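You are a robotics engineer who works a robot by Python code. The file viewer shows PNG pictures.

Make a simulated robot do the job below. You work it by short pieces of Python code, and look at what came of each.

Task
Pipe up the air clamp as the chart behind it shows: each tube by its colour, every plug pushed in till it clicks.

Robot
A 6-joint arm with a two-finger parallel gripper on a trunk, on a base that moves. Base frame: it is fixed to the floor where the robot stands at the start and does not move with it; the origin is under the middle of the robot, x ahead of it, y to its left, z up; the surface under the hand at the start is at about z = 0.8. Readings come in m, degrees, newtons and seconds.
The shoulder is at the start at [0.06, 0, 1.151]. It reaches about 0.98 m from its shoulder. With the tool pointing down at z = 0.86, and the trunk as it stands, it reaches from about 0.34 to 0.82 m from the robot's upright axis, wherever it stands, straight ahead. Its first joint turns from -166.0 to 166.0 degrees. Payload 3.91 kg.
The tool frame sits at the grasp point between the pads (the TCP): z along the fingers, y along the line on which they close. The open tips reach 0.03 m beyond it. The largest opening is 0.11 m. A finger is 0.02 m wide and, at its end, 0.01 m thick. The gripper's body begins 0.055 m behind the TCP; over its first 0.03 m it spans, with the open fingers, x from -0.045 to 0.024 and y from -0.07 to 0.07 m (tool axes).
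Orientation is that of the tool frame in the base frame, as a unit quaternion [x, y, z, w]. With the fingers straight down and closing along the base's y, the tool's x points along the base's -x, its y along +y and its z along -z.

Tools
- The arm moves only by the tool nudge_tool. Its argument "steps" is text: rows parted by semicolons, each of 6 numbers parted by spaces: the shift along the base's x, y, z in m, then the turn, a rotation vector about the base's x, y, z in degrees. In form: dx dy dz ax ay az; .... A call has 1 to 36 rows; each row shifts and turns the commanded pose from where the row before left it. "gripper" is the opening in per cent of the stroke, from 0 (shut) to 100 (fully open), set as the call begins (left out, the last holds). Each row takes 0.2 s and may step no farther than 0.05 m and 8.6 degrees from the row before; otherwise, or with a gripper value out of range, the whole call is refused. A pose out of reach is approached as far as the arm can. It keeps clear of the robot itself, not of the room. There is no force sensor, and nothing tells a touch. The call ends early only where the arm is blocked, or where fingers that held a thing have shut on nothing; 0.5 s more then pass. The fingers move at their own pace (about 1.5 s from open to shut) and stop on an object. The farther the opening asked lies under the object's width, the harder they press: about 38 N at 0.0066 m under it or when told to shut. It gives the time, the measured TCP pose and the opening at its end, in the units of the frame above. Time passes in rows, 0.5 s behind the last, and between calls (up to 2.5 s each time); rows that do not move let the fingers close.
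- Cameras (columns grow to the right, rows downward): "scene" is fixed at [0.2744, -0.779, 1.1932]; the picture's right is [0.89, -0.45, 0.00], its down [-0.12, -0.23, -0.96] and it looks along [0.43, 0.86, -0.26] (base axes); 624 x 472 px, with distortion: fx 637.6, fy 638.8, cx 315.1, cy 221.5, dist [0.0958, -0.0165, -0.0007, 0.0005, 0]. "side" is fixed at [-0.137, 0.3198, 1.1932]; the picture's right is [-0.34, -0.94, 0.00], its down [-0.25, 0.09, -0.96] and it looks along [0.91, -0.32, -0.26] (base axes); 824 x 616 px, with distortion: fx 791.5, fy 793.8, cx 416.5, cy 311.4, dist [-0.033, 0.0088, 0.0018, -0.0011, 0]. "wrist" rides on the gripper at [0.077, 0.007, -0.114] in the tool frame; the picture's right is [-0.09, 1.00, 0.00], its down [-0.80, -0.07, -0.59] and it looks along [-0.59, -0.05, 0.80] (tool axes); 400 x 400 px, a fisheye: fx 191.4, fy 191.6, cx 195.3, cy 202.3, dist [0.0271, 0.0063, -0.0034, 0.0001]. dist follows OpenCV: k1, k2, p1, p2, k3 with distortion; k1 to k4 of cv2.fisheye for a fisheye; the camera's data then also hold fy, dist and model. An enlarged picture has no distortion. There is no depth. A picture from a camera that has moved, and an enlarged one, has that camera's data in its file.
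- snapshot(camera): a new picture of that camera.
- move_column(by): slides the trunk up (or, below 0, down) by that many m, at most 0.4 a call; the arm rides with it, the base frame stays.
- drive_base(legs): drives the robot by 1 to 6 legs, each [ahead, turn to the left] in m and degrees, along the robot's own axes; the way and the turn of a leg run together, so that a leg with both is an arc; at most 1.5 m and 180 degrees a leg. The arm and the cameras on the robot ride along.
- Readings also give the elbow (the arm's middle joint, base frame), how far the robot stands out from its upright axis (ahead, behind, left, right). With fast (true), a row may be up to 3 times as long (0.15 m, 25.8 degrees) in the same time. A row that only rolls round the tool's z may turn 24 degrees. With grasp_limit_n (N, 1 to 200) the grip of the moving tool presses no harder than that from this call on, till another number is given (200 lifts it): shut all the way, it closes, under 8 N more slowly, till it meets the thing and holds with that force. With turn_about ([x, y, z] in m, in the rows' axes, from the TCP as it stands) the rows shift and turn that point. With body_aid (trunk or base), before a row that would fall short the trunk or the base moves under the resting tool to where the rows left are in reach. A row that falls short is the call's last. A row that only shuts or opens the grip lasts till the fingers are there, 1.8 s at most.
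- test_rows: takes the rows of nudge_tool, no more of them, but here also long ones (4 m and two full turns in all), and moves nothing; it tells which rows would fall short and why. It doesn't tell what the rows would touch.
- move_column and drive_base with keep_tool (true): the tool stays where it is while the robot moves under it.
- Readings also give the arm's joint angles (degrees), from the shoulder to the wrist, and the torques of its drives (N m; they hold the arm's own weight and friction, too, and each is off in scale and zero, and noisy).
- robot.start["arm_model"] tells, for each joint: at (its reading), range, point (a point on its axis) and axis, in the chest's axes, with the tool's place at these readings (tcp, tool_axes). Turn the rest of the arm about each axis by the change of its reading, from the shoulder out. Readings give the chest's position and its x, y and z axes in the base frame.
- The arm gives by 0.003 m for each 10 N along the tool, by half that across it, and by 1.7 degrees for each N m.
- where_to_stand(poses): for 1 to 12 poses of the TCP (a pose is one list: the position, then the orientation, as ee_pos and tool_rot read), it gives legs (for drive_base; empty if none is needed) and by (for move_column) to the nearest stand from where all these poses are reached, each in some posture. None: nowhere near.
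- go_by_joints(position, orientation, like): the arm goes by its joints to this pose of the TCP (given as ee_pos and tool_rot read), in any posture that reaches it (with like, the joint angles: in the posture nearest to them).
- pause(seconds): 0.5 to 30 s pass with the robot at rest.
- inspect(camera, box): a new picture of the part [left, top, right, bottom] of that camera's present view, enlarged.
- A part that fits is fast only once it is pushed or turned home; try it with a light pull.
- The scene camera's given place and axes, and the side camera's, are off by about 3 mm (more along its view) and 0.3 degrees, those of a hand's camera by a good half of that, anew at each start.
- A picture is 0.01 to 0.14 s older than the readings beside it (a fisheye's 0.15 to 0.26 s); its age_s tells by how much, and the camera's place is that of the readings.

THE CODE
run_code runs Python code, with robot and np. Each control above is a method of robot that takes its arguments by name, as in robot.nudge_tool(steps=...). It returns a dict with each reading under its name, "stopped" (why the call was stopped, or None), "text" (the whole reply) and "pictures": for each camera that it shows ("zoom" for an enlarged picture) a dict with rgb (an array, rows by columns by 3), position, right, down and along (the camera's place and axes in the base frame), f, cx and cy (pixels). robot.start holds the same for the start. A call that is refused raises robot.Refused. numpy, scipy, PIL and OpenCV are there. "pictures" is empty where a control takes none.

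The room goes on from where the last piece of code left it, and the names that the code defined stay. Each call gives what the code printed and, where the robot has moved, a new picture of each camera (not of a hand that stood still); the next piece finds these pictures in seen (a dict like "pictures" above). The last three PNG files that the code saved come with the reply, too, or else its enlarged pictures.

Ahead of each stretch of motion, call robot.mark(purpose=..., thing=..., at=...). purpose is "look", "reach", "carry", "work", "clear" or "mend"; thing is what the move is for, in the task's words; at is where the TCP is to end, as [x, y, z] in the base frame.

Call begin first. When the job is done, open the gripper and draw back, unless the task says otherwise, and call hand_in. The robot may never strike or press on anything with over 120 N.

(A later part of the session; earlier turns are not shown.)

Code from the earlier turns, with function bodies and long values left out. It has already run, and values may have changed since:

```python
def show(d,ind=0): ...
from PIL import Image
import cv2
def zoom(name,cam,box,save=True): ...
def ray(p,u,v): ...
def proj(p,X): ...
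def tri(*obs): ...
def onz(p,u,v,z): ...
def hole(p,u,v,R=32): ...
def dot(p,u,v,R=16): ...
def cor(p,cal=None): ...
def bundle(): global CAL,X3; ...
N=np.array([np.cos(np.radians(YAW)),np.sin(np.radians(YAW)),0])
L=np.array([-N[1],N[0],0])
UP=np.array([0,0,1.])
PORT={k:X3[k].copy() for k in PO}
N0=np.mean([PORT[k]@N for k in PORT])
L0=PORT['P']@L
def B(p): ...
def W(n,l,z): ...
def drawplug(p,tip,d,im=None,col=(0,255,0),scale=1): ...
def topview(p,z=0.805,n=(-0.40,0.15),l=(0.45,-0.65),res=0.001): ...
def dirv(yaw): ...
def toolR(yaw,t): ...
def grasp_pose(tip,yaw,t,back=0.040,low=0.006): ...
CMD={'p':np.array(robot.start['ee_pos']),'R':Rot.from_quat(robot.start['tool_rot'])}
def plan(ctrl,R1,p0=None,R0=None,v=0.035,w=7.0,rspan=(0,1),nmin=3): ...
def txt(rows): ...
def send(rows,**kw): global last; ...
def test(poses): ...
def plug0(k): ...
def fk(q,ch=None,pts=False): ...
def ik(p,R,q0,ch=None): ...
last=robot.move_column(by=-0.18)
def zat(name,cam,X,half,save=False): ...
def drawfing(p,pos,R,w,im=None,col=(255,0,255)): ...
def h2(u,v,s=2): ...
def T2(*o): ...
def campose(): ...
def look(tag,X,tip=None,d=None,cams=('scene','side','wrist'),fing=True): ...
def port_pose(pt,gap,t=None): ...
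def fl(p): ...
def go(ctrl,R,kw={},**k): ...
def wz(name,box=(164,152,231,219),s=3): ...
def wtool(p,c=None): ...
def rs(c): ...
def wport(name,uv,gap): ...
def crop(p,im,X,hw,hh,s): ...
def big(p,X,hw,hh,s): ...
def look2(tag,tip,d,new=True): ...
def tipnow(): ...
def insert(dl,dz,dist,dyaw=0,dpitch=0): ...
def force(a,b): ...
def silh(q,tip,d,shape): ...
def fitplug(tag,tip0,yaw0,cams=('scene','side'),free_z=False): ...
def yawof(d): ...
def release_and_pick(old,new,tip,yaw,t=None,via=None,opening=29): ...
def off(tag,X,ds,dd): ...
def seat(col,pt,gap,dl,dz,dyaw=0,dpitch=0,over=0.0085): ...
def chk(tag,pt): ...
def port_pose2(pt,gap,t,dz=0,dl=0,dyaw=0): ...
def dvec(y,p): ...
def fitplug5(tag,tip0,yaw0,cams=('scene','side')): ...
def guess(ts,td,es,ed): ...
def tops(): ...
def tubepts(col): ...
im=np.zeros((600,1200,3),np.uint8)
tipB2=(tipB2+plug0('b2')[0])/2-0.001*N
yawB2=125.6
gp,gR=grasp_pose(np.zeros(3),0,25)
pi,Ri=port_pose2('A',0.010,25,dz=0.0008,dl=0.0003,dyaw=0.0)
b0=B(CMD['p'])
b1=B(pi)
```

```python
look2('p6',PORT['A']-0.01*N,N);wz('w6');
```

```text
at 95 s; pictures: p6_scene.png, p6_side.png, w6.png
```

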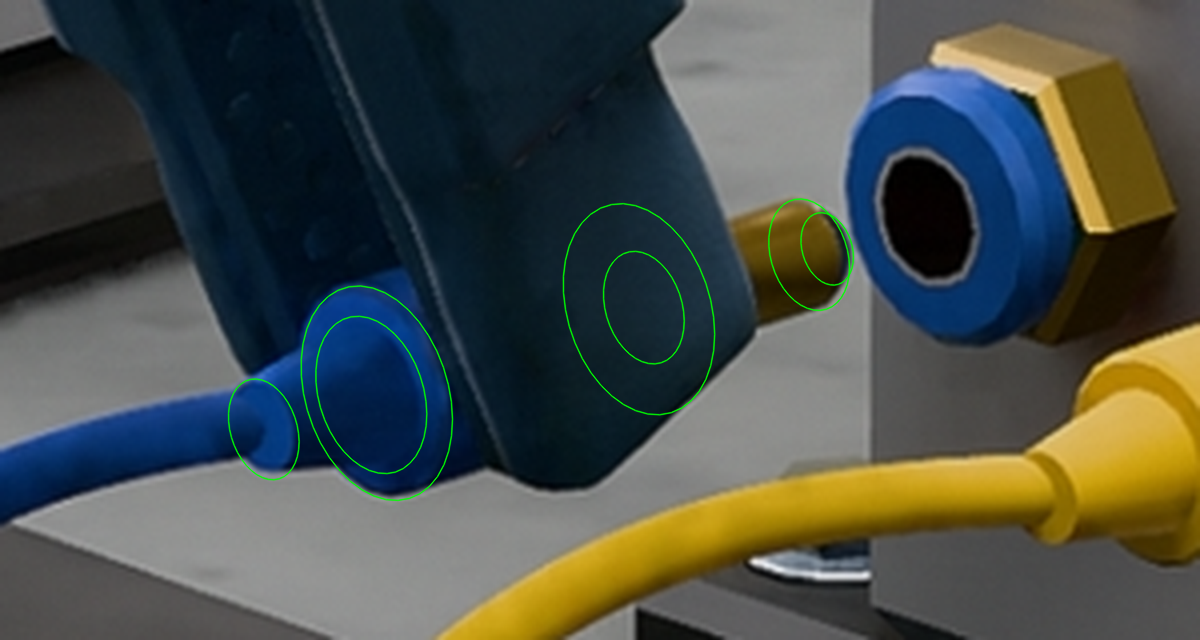

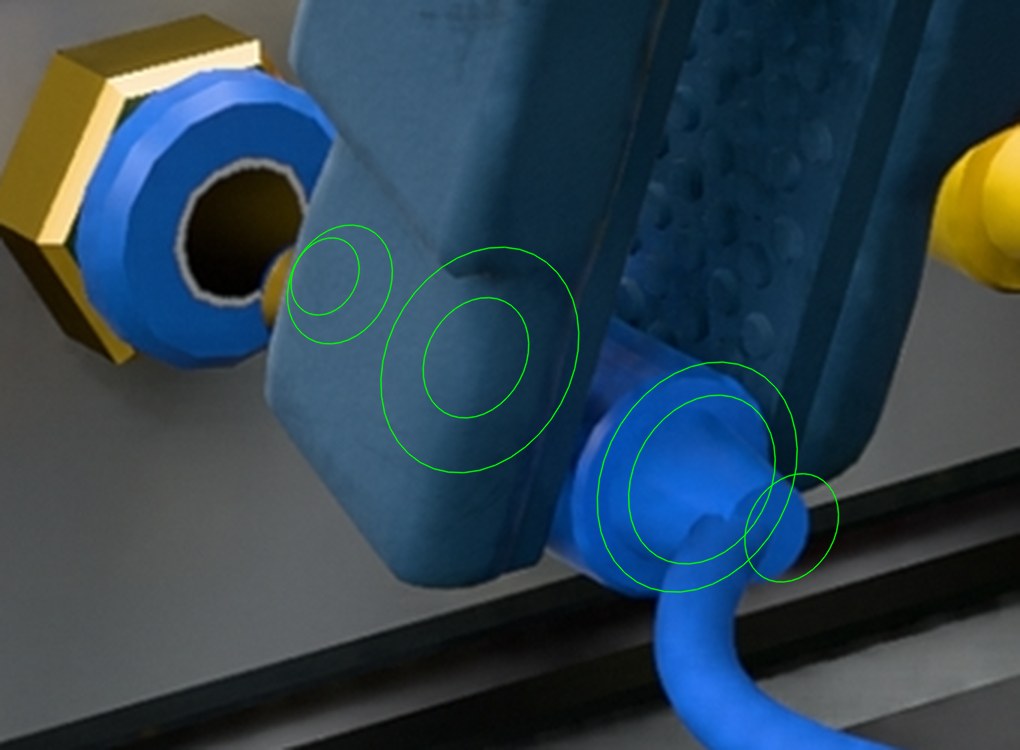

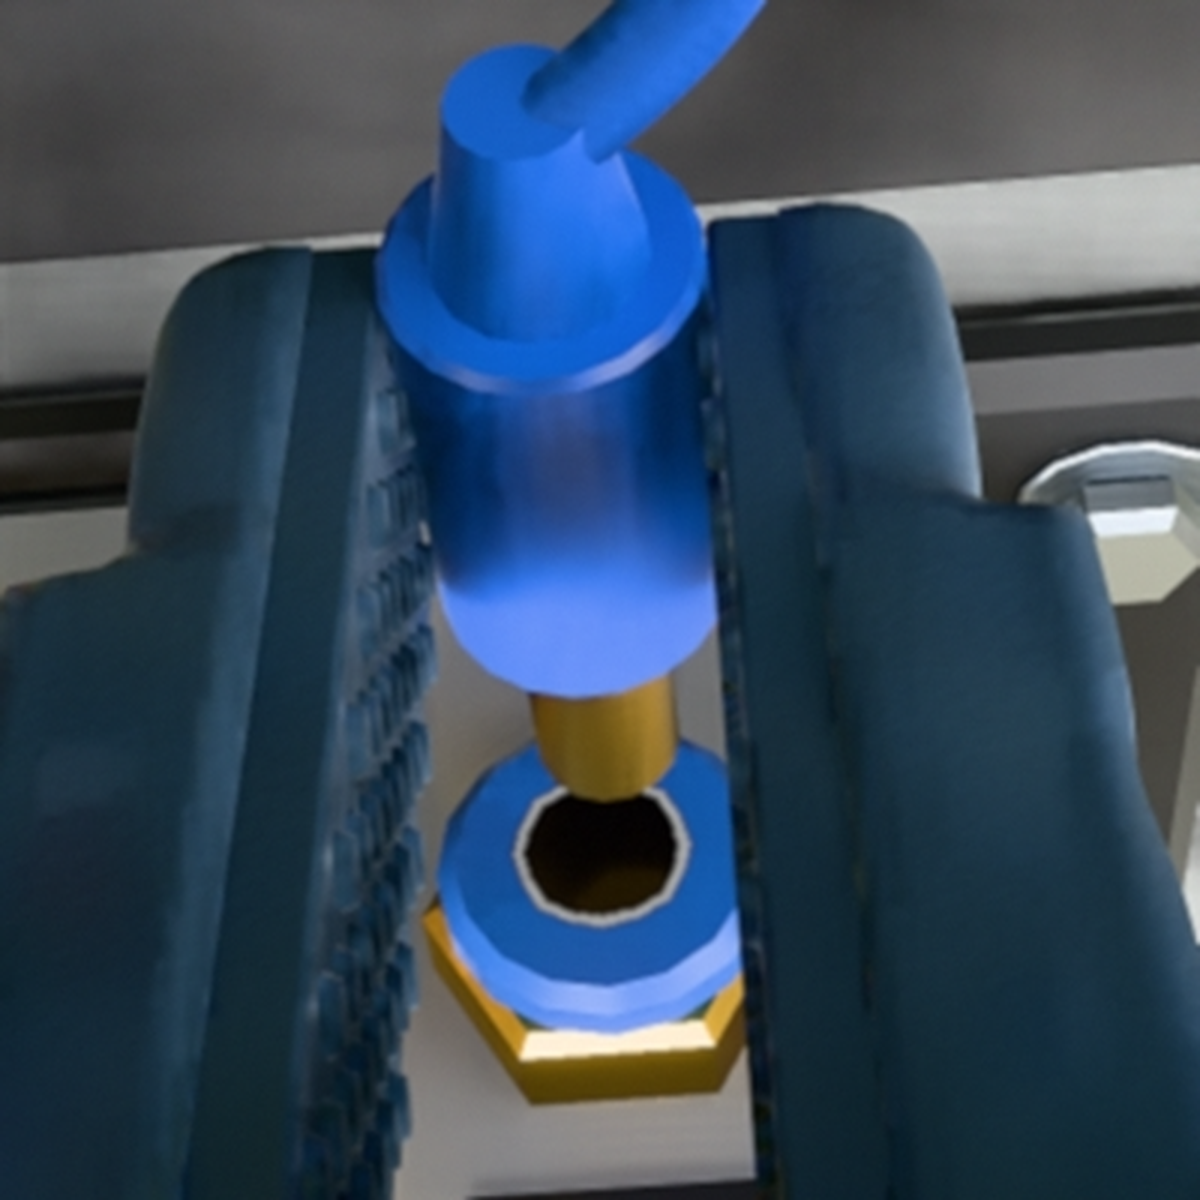

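```python
o,e=off('p6',PORT['A']-0.012*N,(-4,-1),(-24,4));print('tip',o,e,'rear',off('p6',PORT['A']-0.054*N,(-2,-3),(-26,2)))
assert abs(o[0])<1.5 and abs(o[1]-1.2)<0.6 and abs(o[2])<0.8
seat('blue','A',0.010-o[0]/1000,-0.00125,-o[2]/1000,dyaw=0,dpitch=0)
```

```text
tip [ 0.96  1.26 -0.34] 0.11 rear (array([ 1.09,  1.25, -0.24]), 0.11)
rows 10 t 96.9 stopped None pos [0.7063, 0.1268, 0.8762] err(n,l,z)mm [-6.9  0.3 -0.1] rot err [-0.17  1.21 -0.05] grip 0.0135
   q [-9.9, 36.6, 0.0, 92.8, 8.4, 27.3, -15.7] tau [-0.71, -23.51, -0.24, -15.58, 0.46, -4.33, -0.01]
push [17.9 -0.9 -0.2]
rows 3 t 97.8 stopped None pos [0.7071, 0.1262, 0.8769] err(n,l,z)mm [ 5.8 -0.5  0.6] rot err [ 0.1  -0.41 -0.06] grip 0.0135
   q [-9.8, 35.8, 0.0, 94.7, 9.6, 24.7, -17.0] tau [3.85, -22.33, -0.05, -4.31, -0.33, 1.17, 0.03]
pull [-13.   -3.4   3.3]
at 98 s; pictures: scene, wrist, side
```

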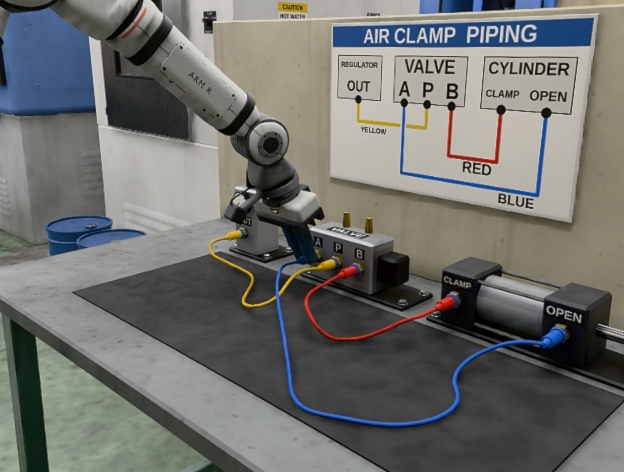

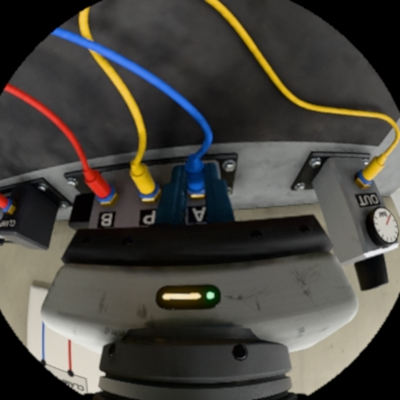

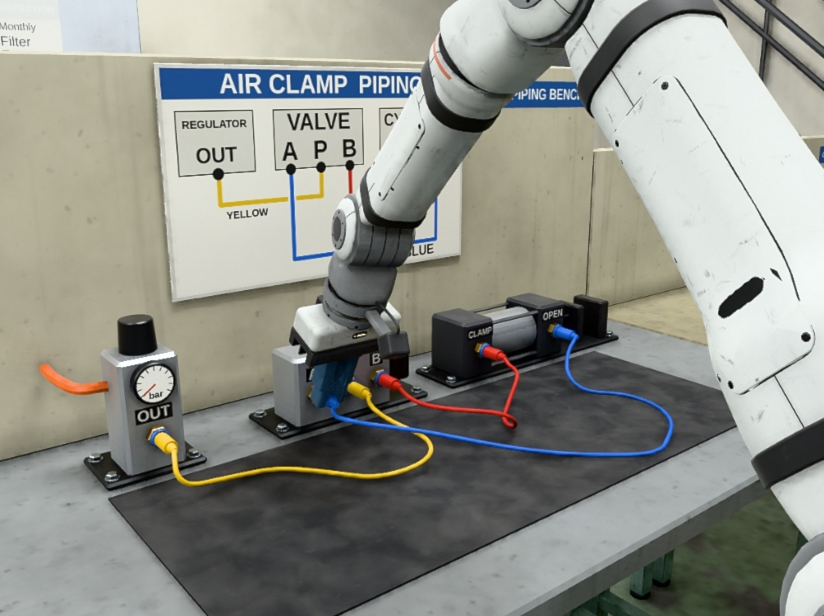

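```python
chk('c6','A')
```

```text
at 98 s; pictures: c6.png
```

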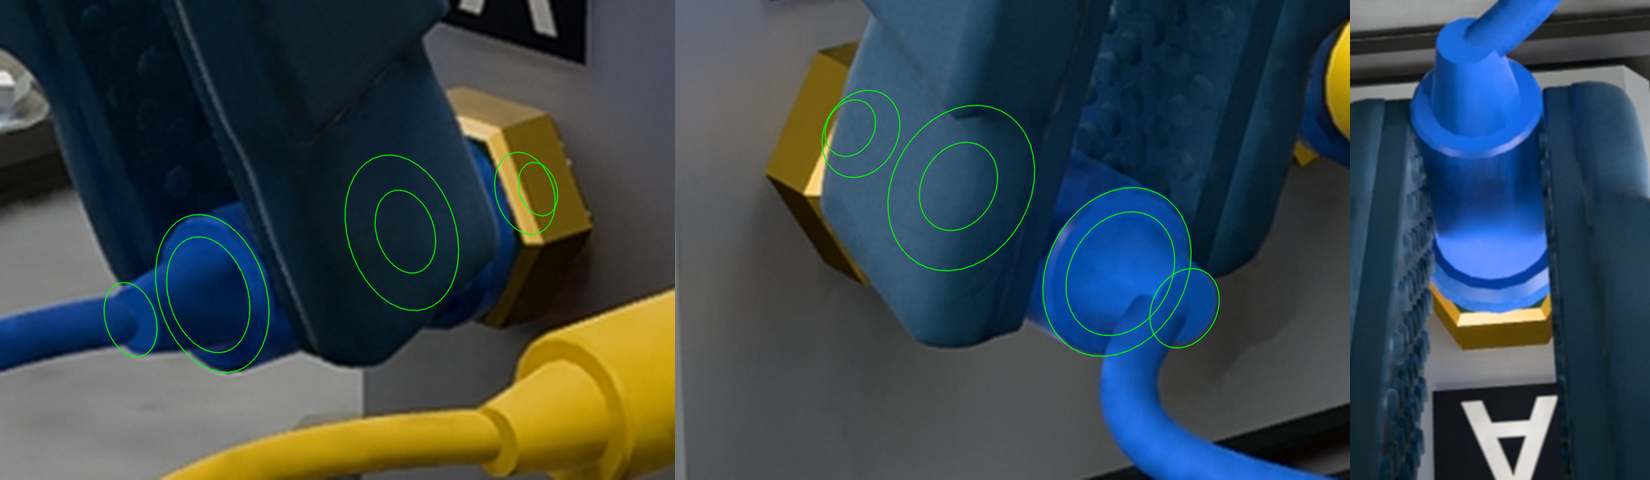

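```python
end=CMD['p']-0.13*N+0.19*UP
robot.mark(purpose='clear',thing='blue plug in A and the piped air clamp',at=fl(end))
send(np.zeros((1,6)),gripper=24)
go([CMD['p']-0.012*N+0.055*UP],CMD['R'])
go([end],CMD['R'],kw=dict(gripper=100))
```

```text
rows 1 t 98.6 stopped None pos [0.7031, 0.1237, 0.8767] err(n,l,z)mm [ 1.2 -1.6  0.4] rot err [ 0.01  0.17 -0.05] grip 0.0263
   q [-9.6, 35.6, 0.0, 94.9, 9.5, 25.3, -17.1] tau [-0.08, -21.97, -0.49, -8.57, 0.13, -0.36, -0.01]
rows 3 t 99.7 stopped None pos [0.6921, 0.1204, 0.9314] err(n,l,z)mm [ 1.7 -1.1  0.1] rot err [ 0.07 -0.05 -0.17] grip 0.0263
   q [-9.5, 30.0, 0.0, 95.0, 8.1, 30.6, -15.5] tau [0.53, -20.37, -0.43, -8.6, 0.25, -0.56, -0.08]
rows 9 t 101.8 stopped None pos [0.5791, 0.0809, 1.0659] err(n,l,z)mm [ 0.  -1.6 -0.4] rot err [ 0.04 -0.05 -0.06] grip 0.1096
   q [-6.9, 6.9, 0.0, 106.4, 7.7, 42.4, -16.6] tau [0.47, -12.74, -0.04, -9.23, 0.22, -0.37, -0.02]
at 102 s; pictures: scene, wrist, side
```

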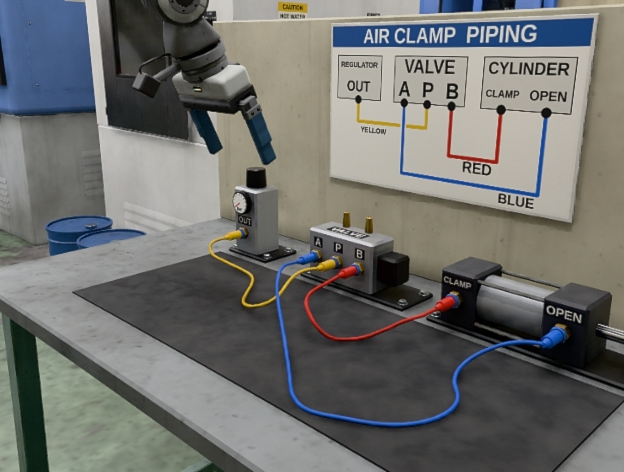

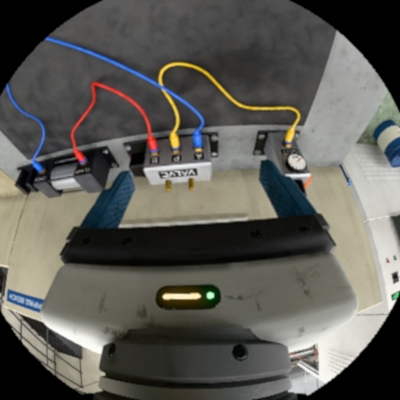

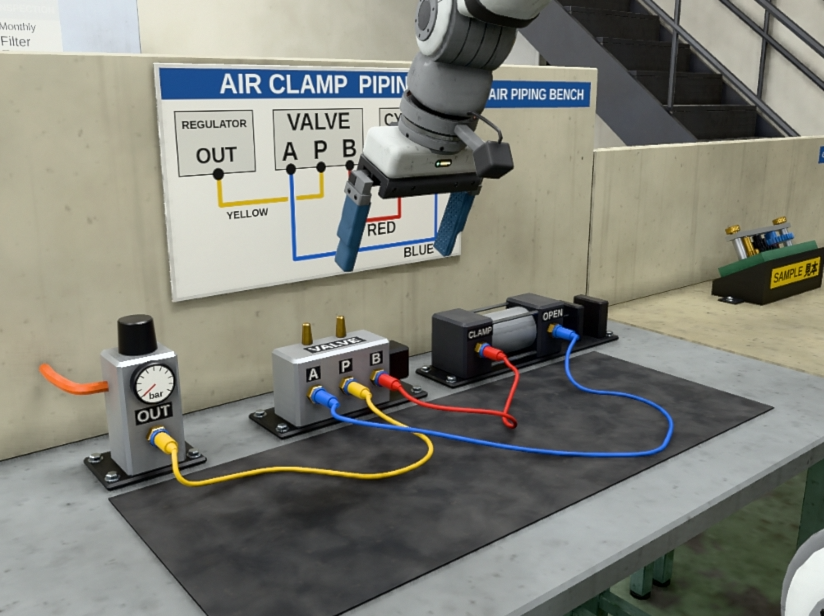

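```python
for c,h,hw in(('scene',52,130),('side',68,150)):
    T=[]
    for k in('OUT','A','P','B','CLAMP','OPEN'):
        X=PORT[k]-0.012*N;p=big(zat('f',c,X,h),X,hw,int(hw*0.7),3)
        T.append(np.array(Image.fromarray(drawplug(p,PORT[k]+0.018*N,N)).resize((520,364),Image.LANCZOS)))
    Image.fromarray(np.vstack([np.hstack(T[:3]),np.hstack(T[3:])])).save('final_'+c+'.png')
```

```text
at 102 s; pictures: final_scene.png, final_side.png
```

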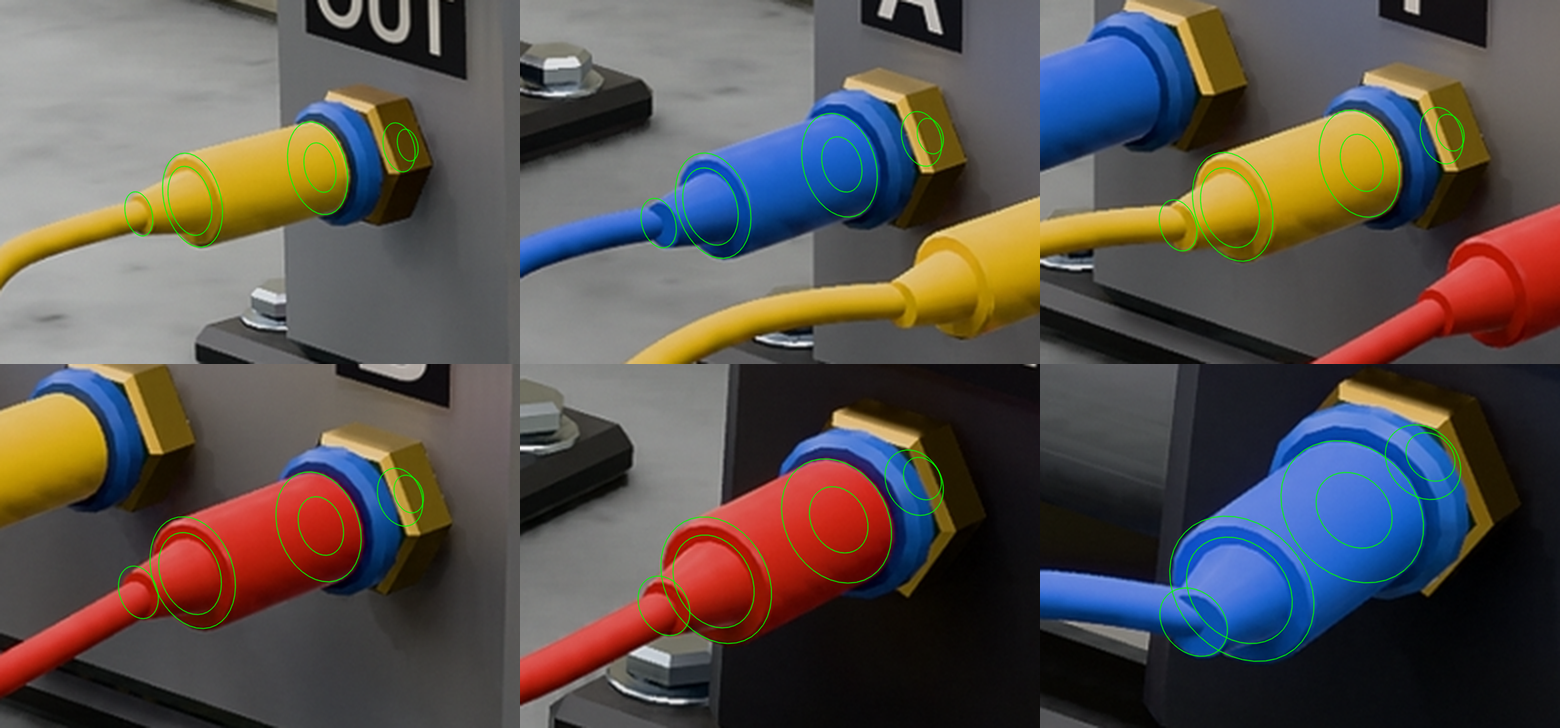

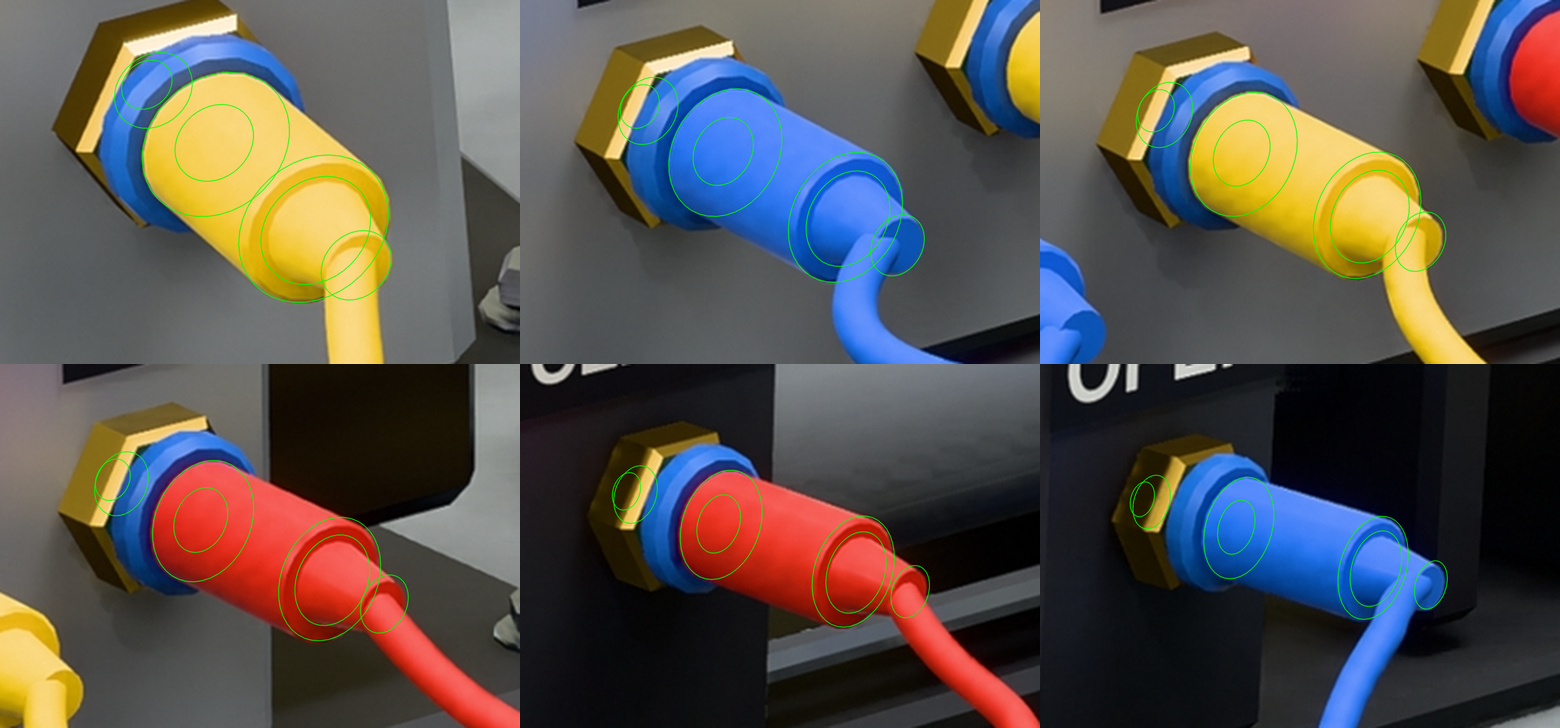

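Request:
hand_in()

```text
Handed in.
```

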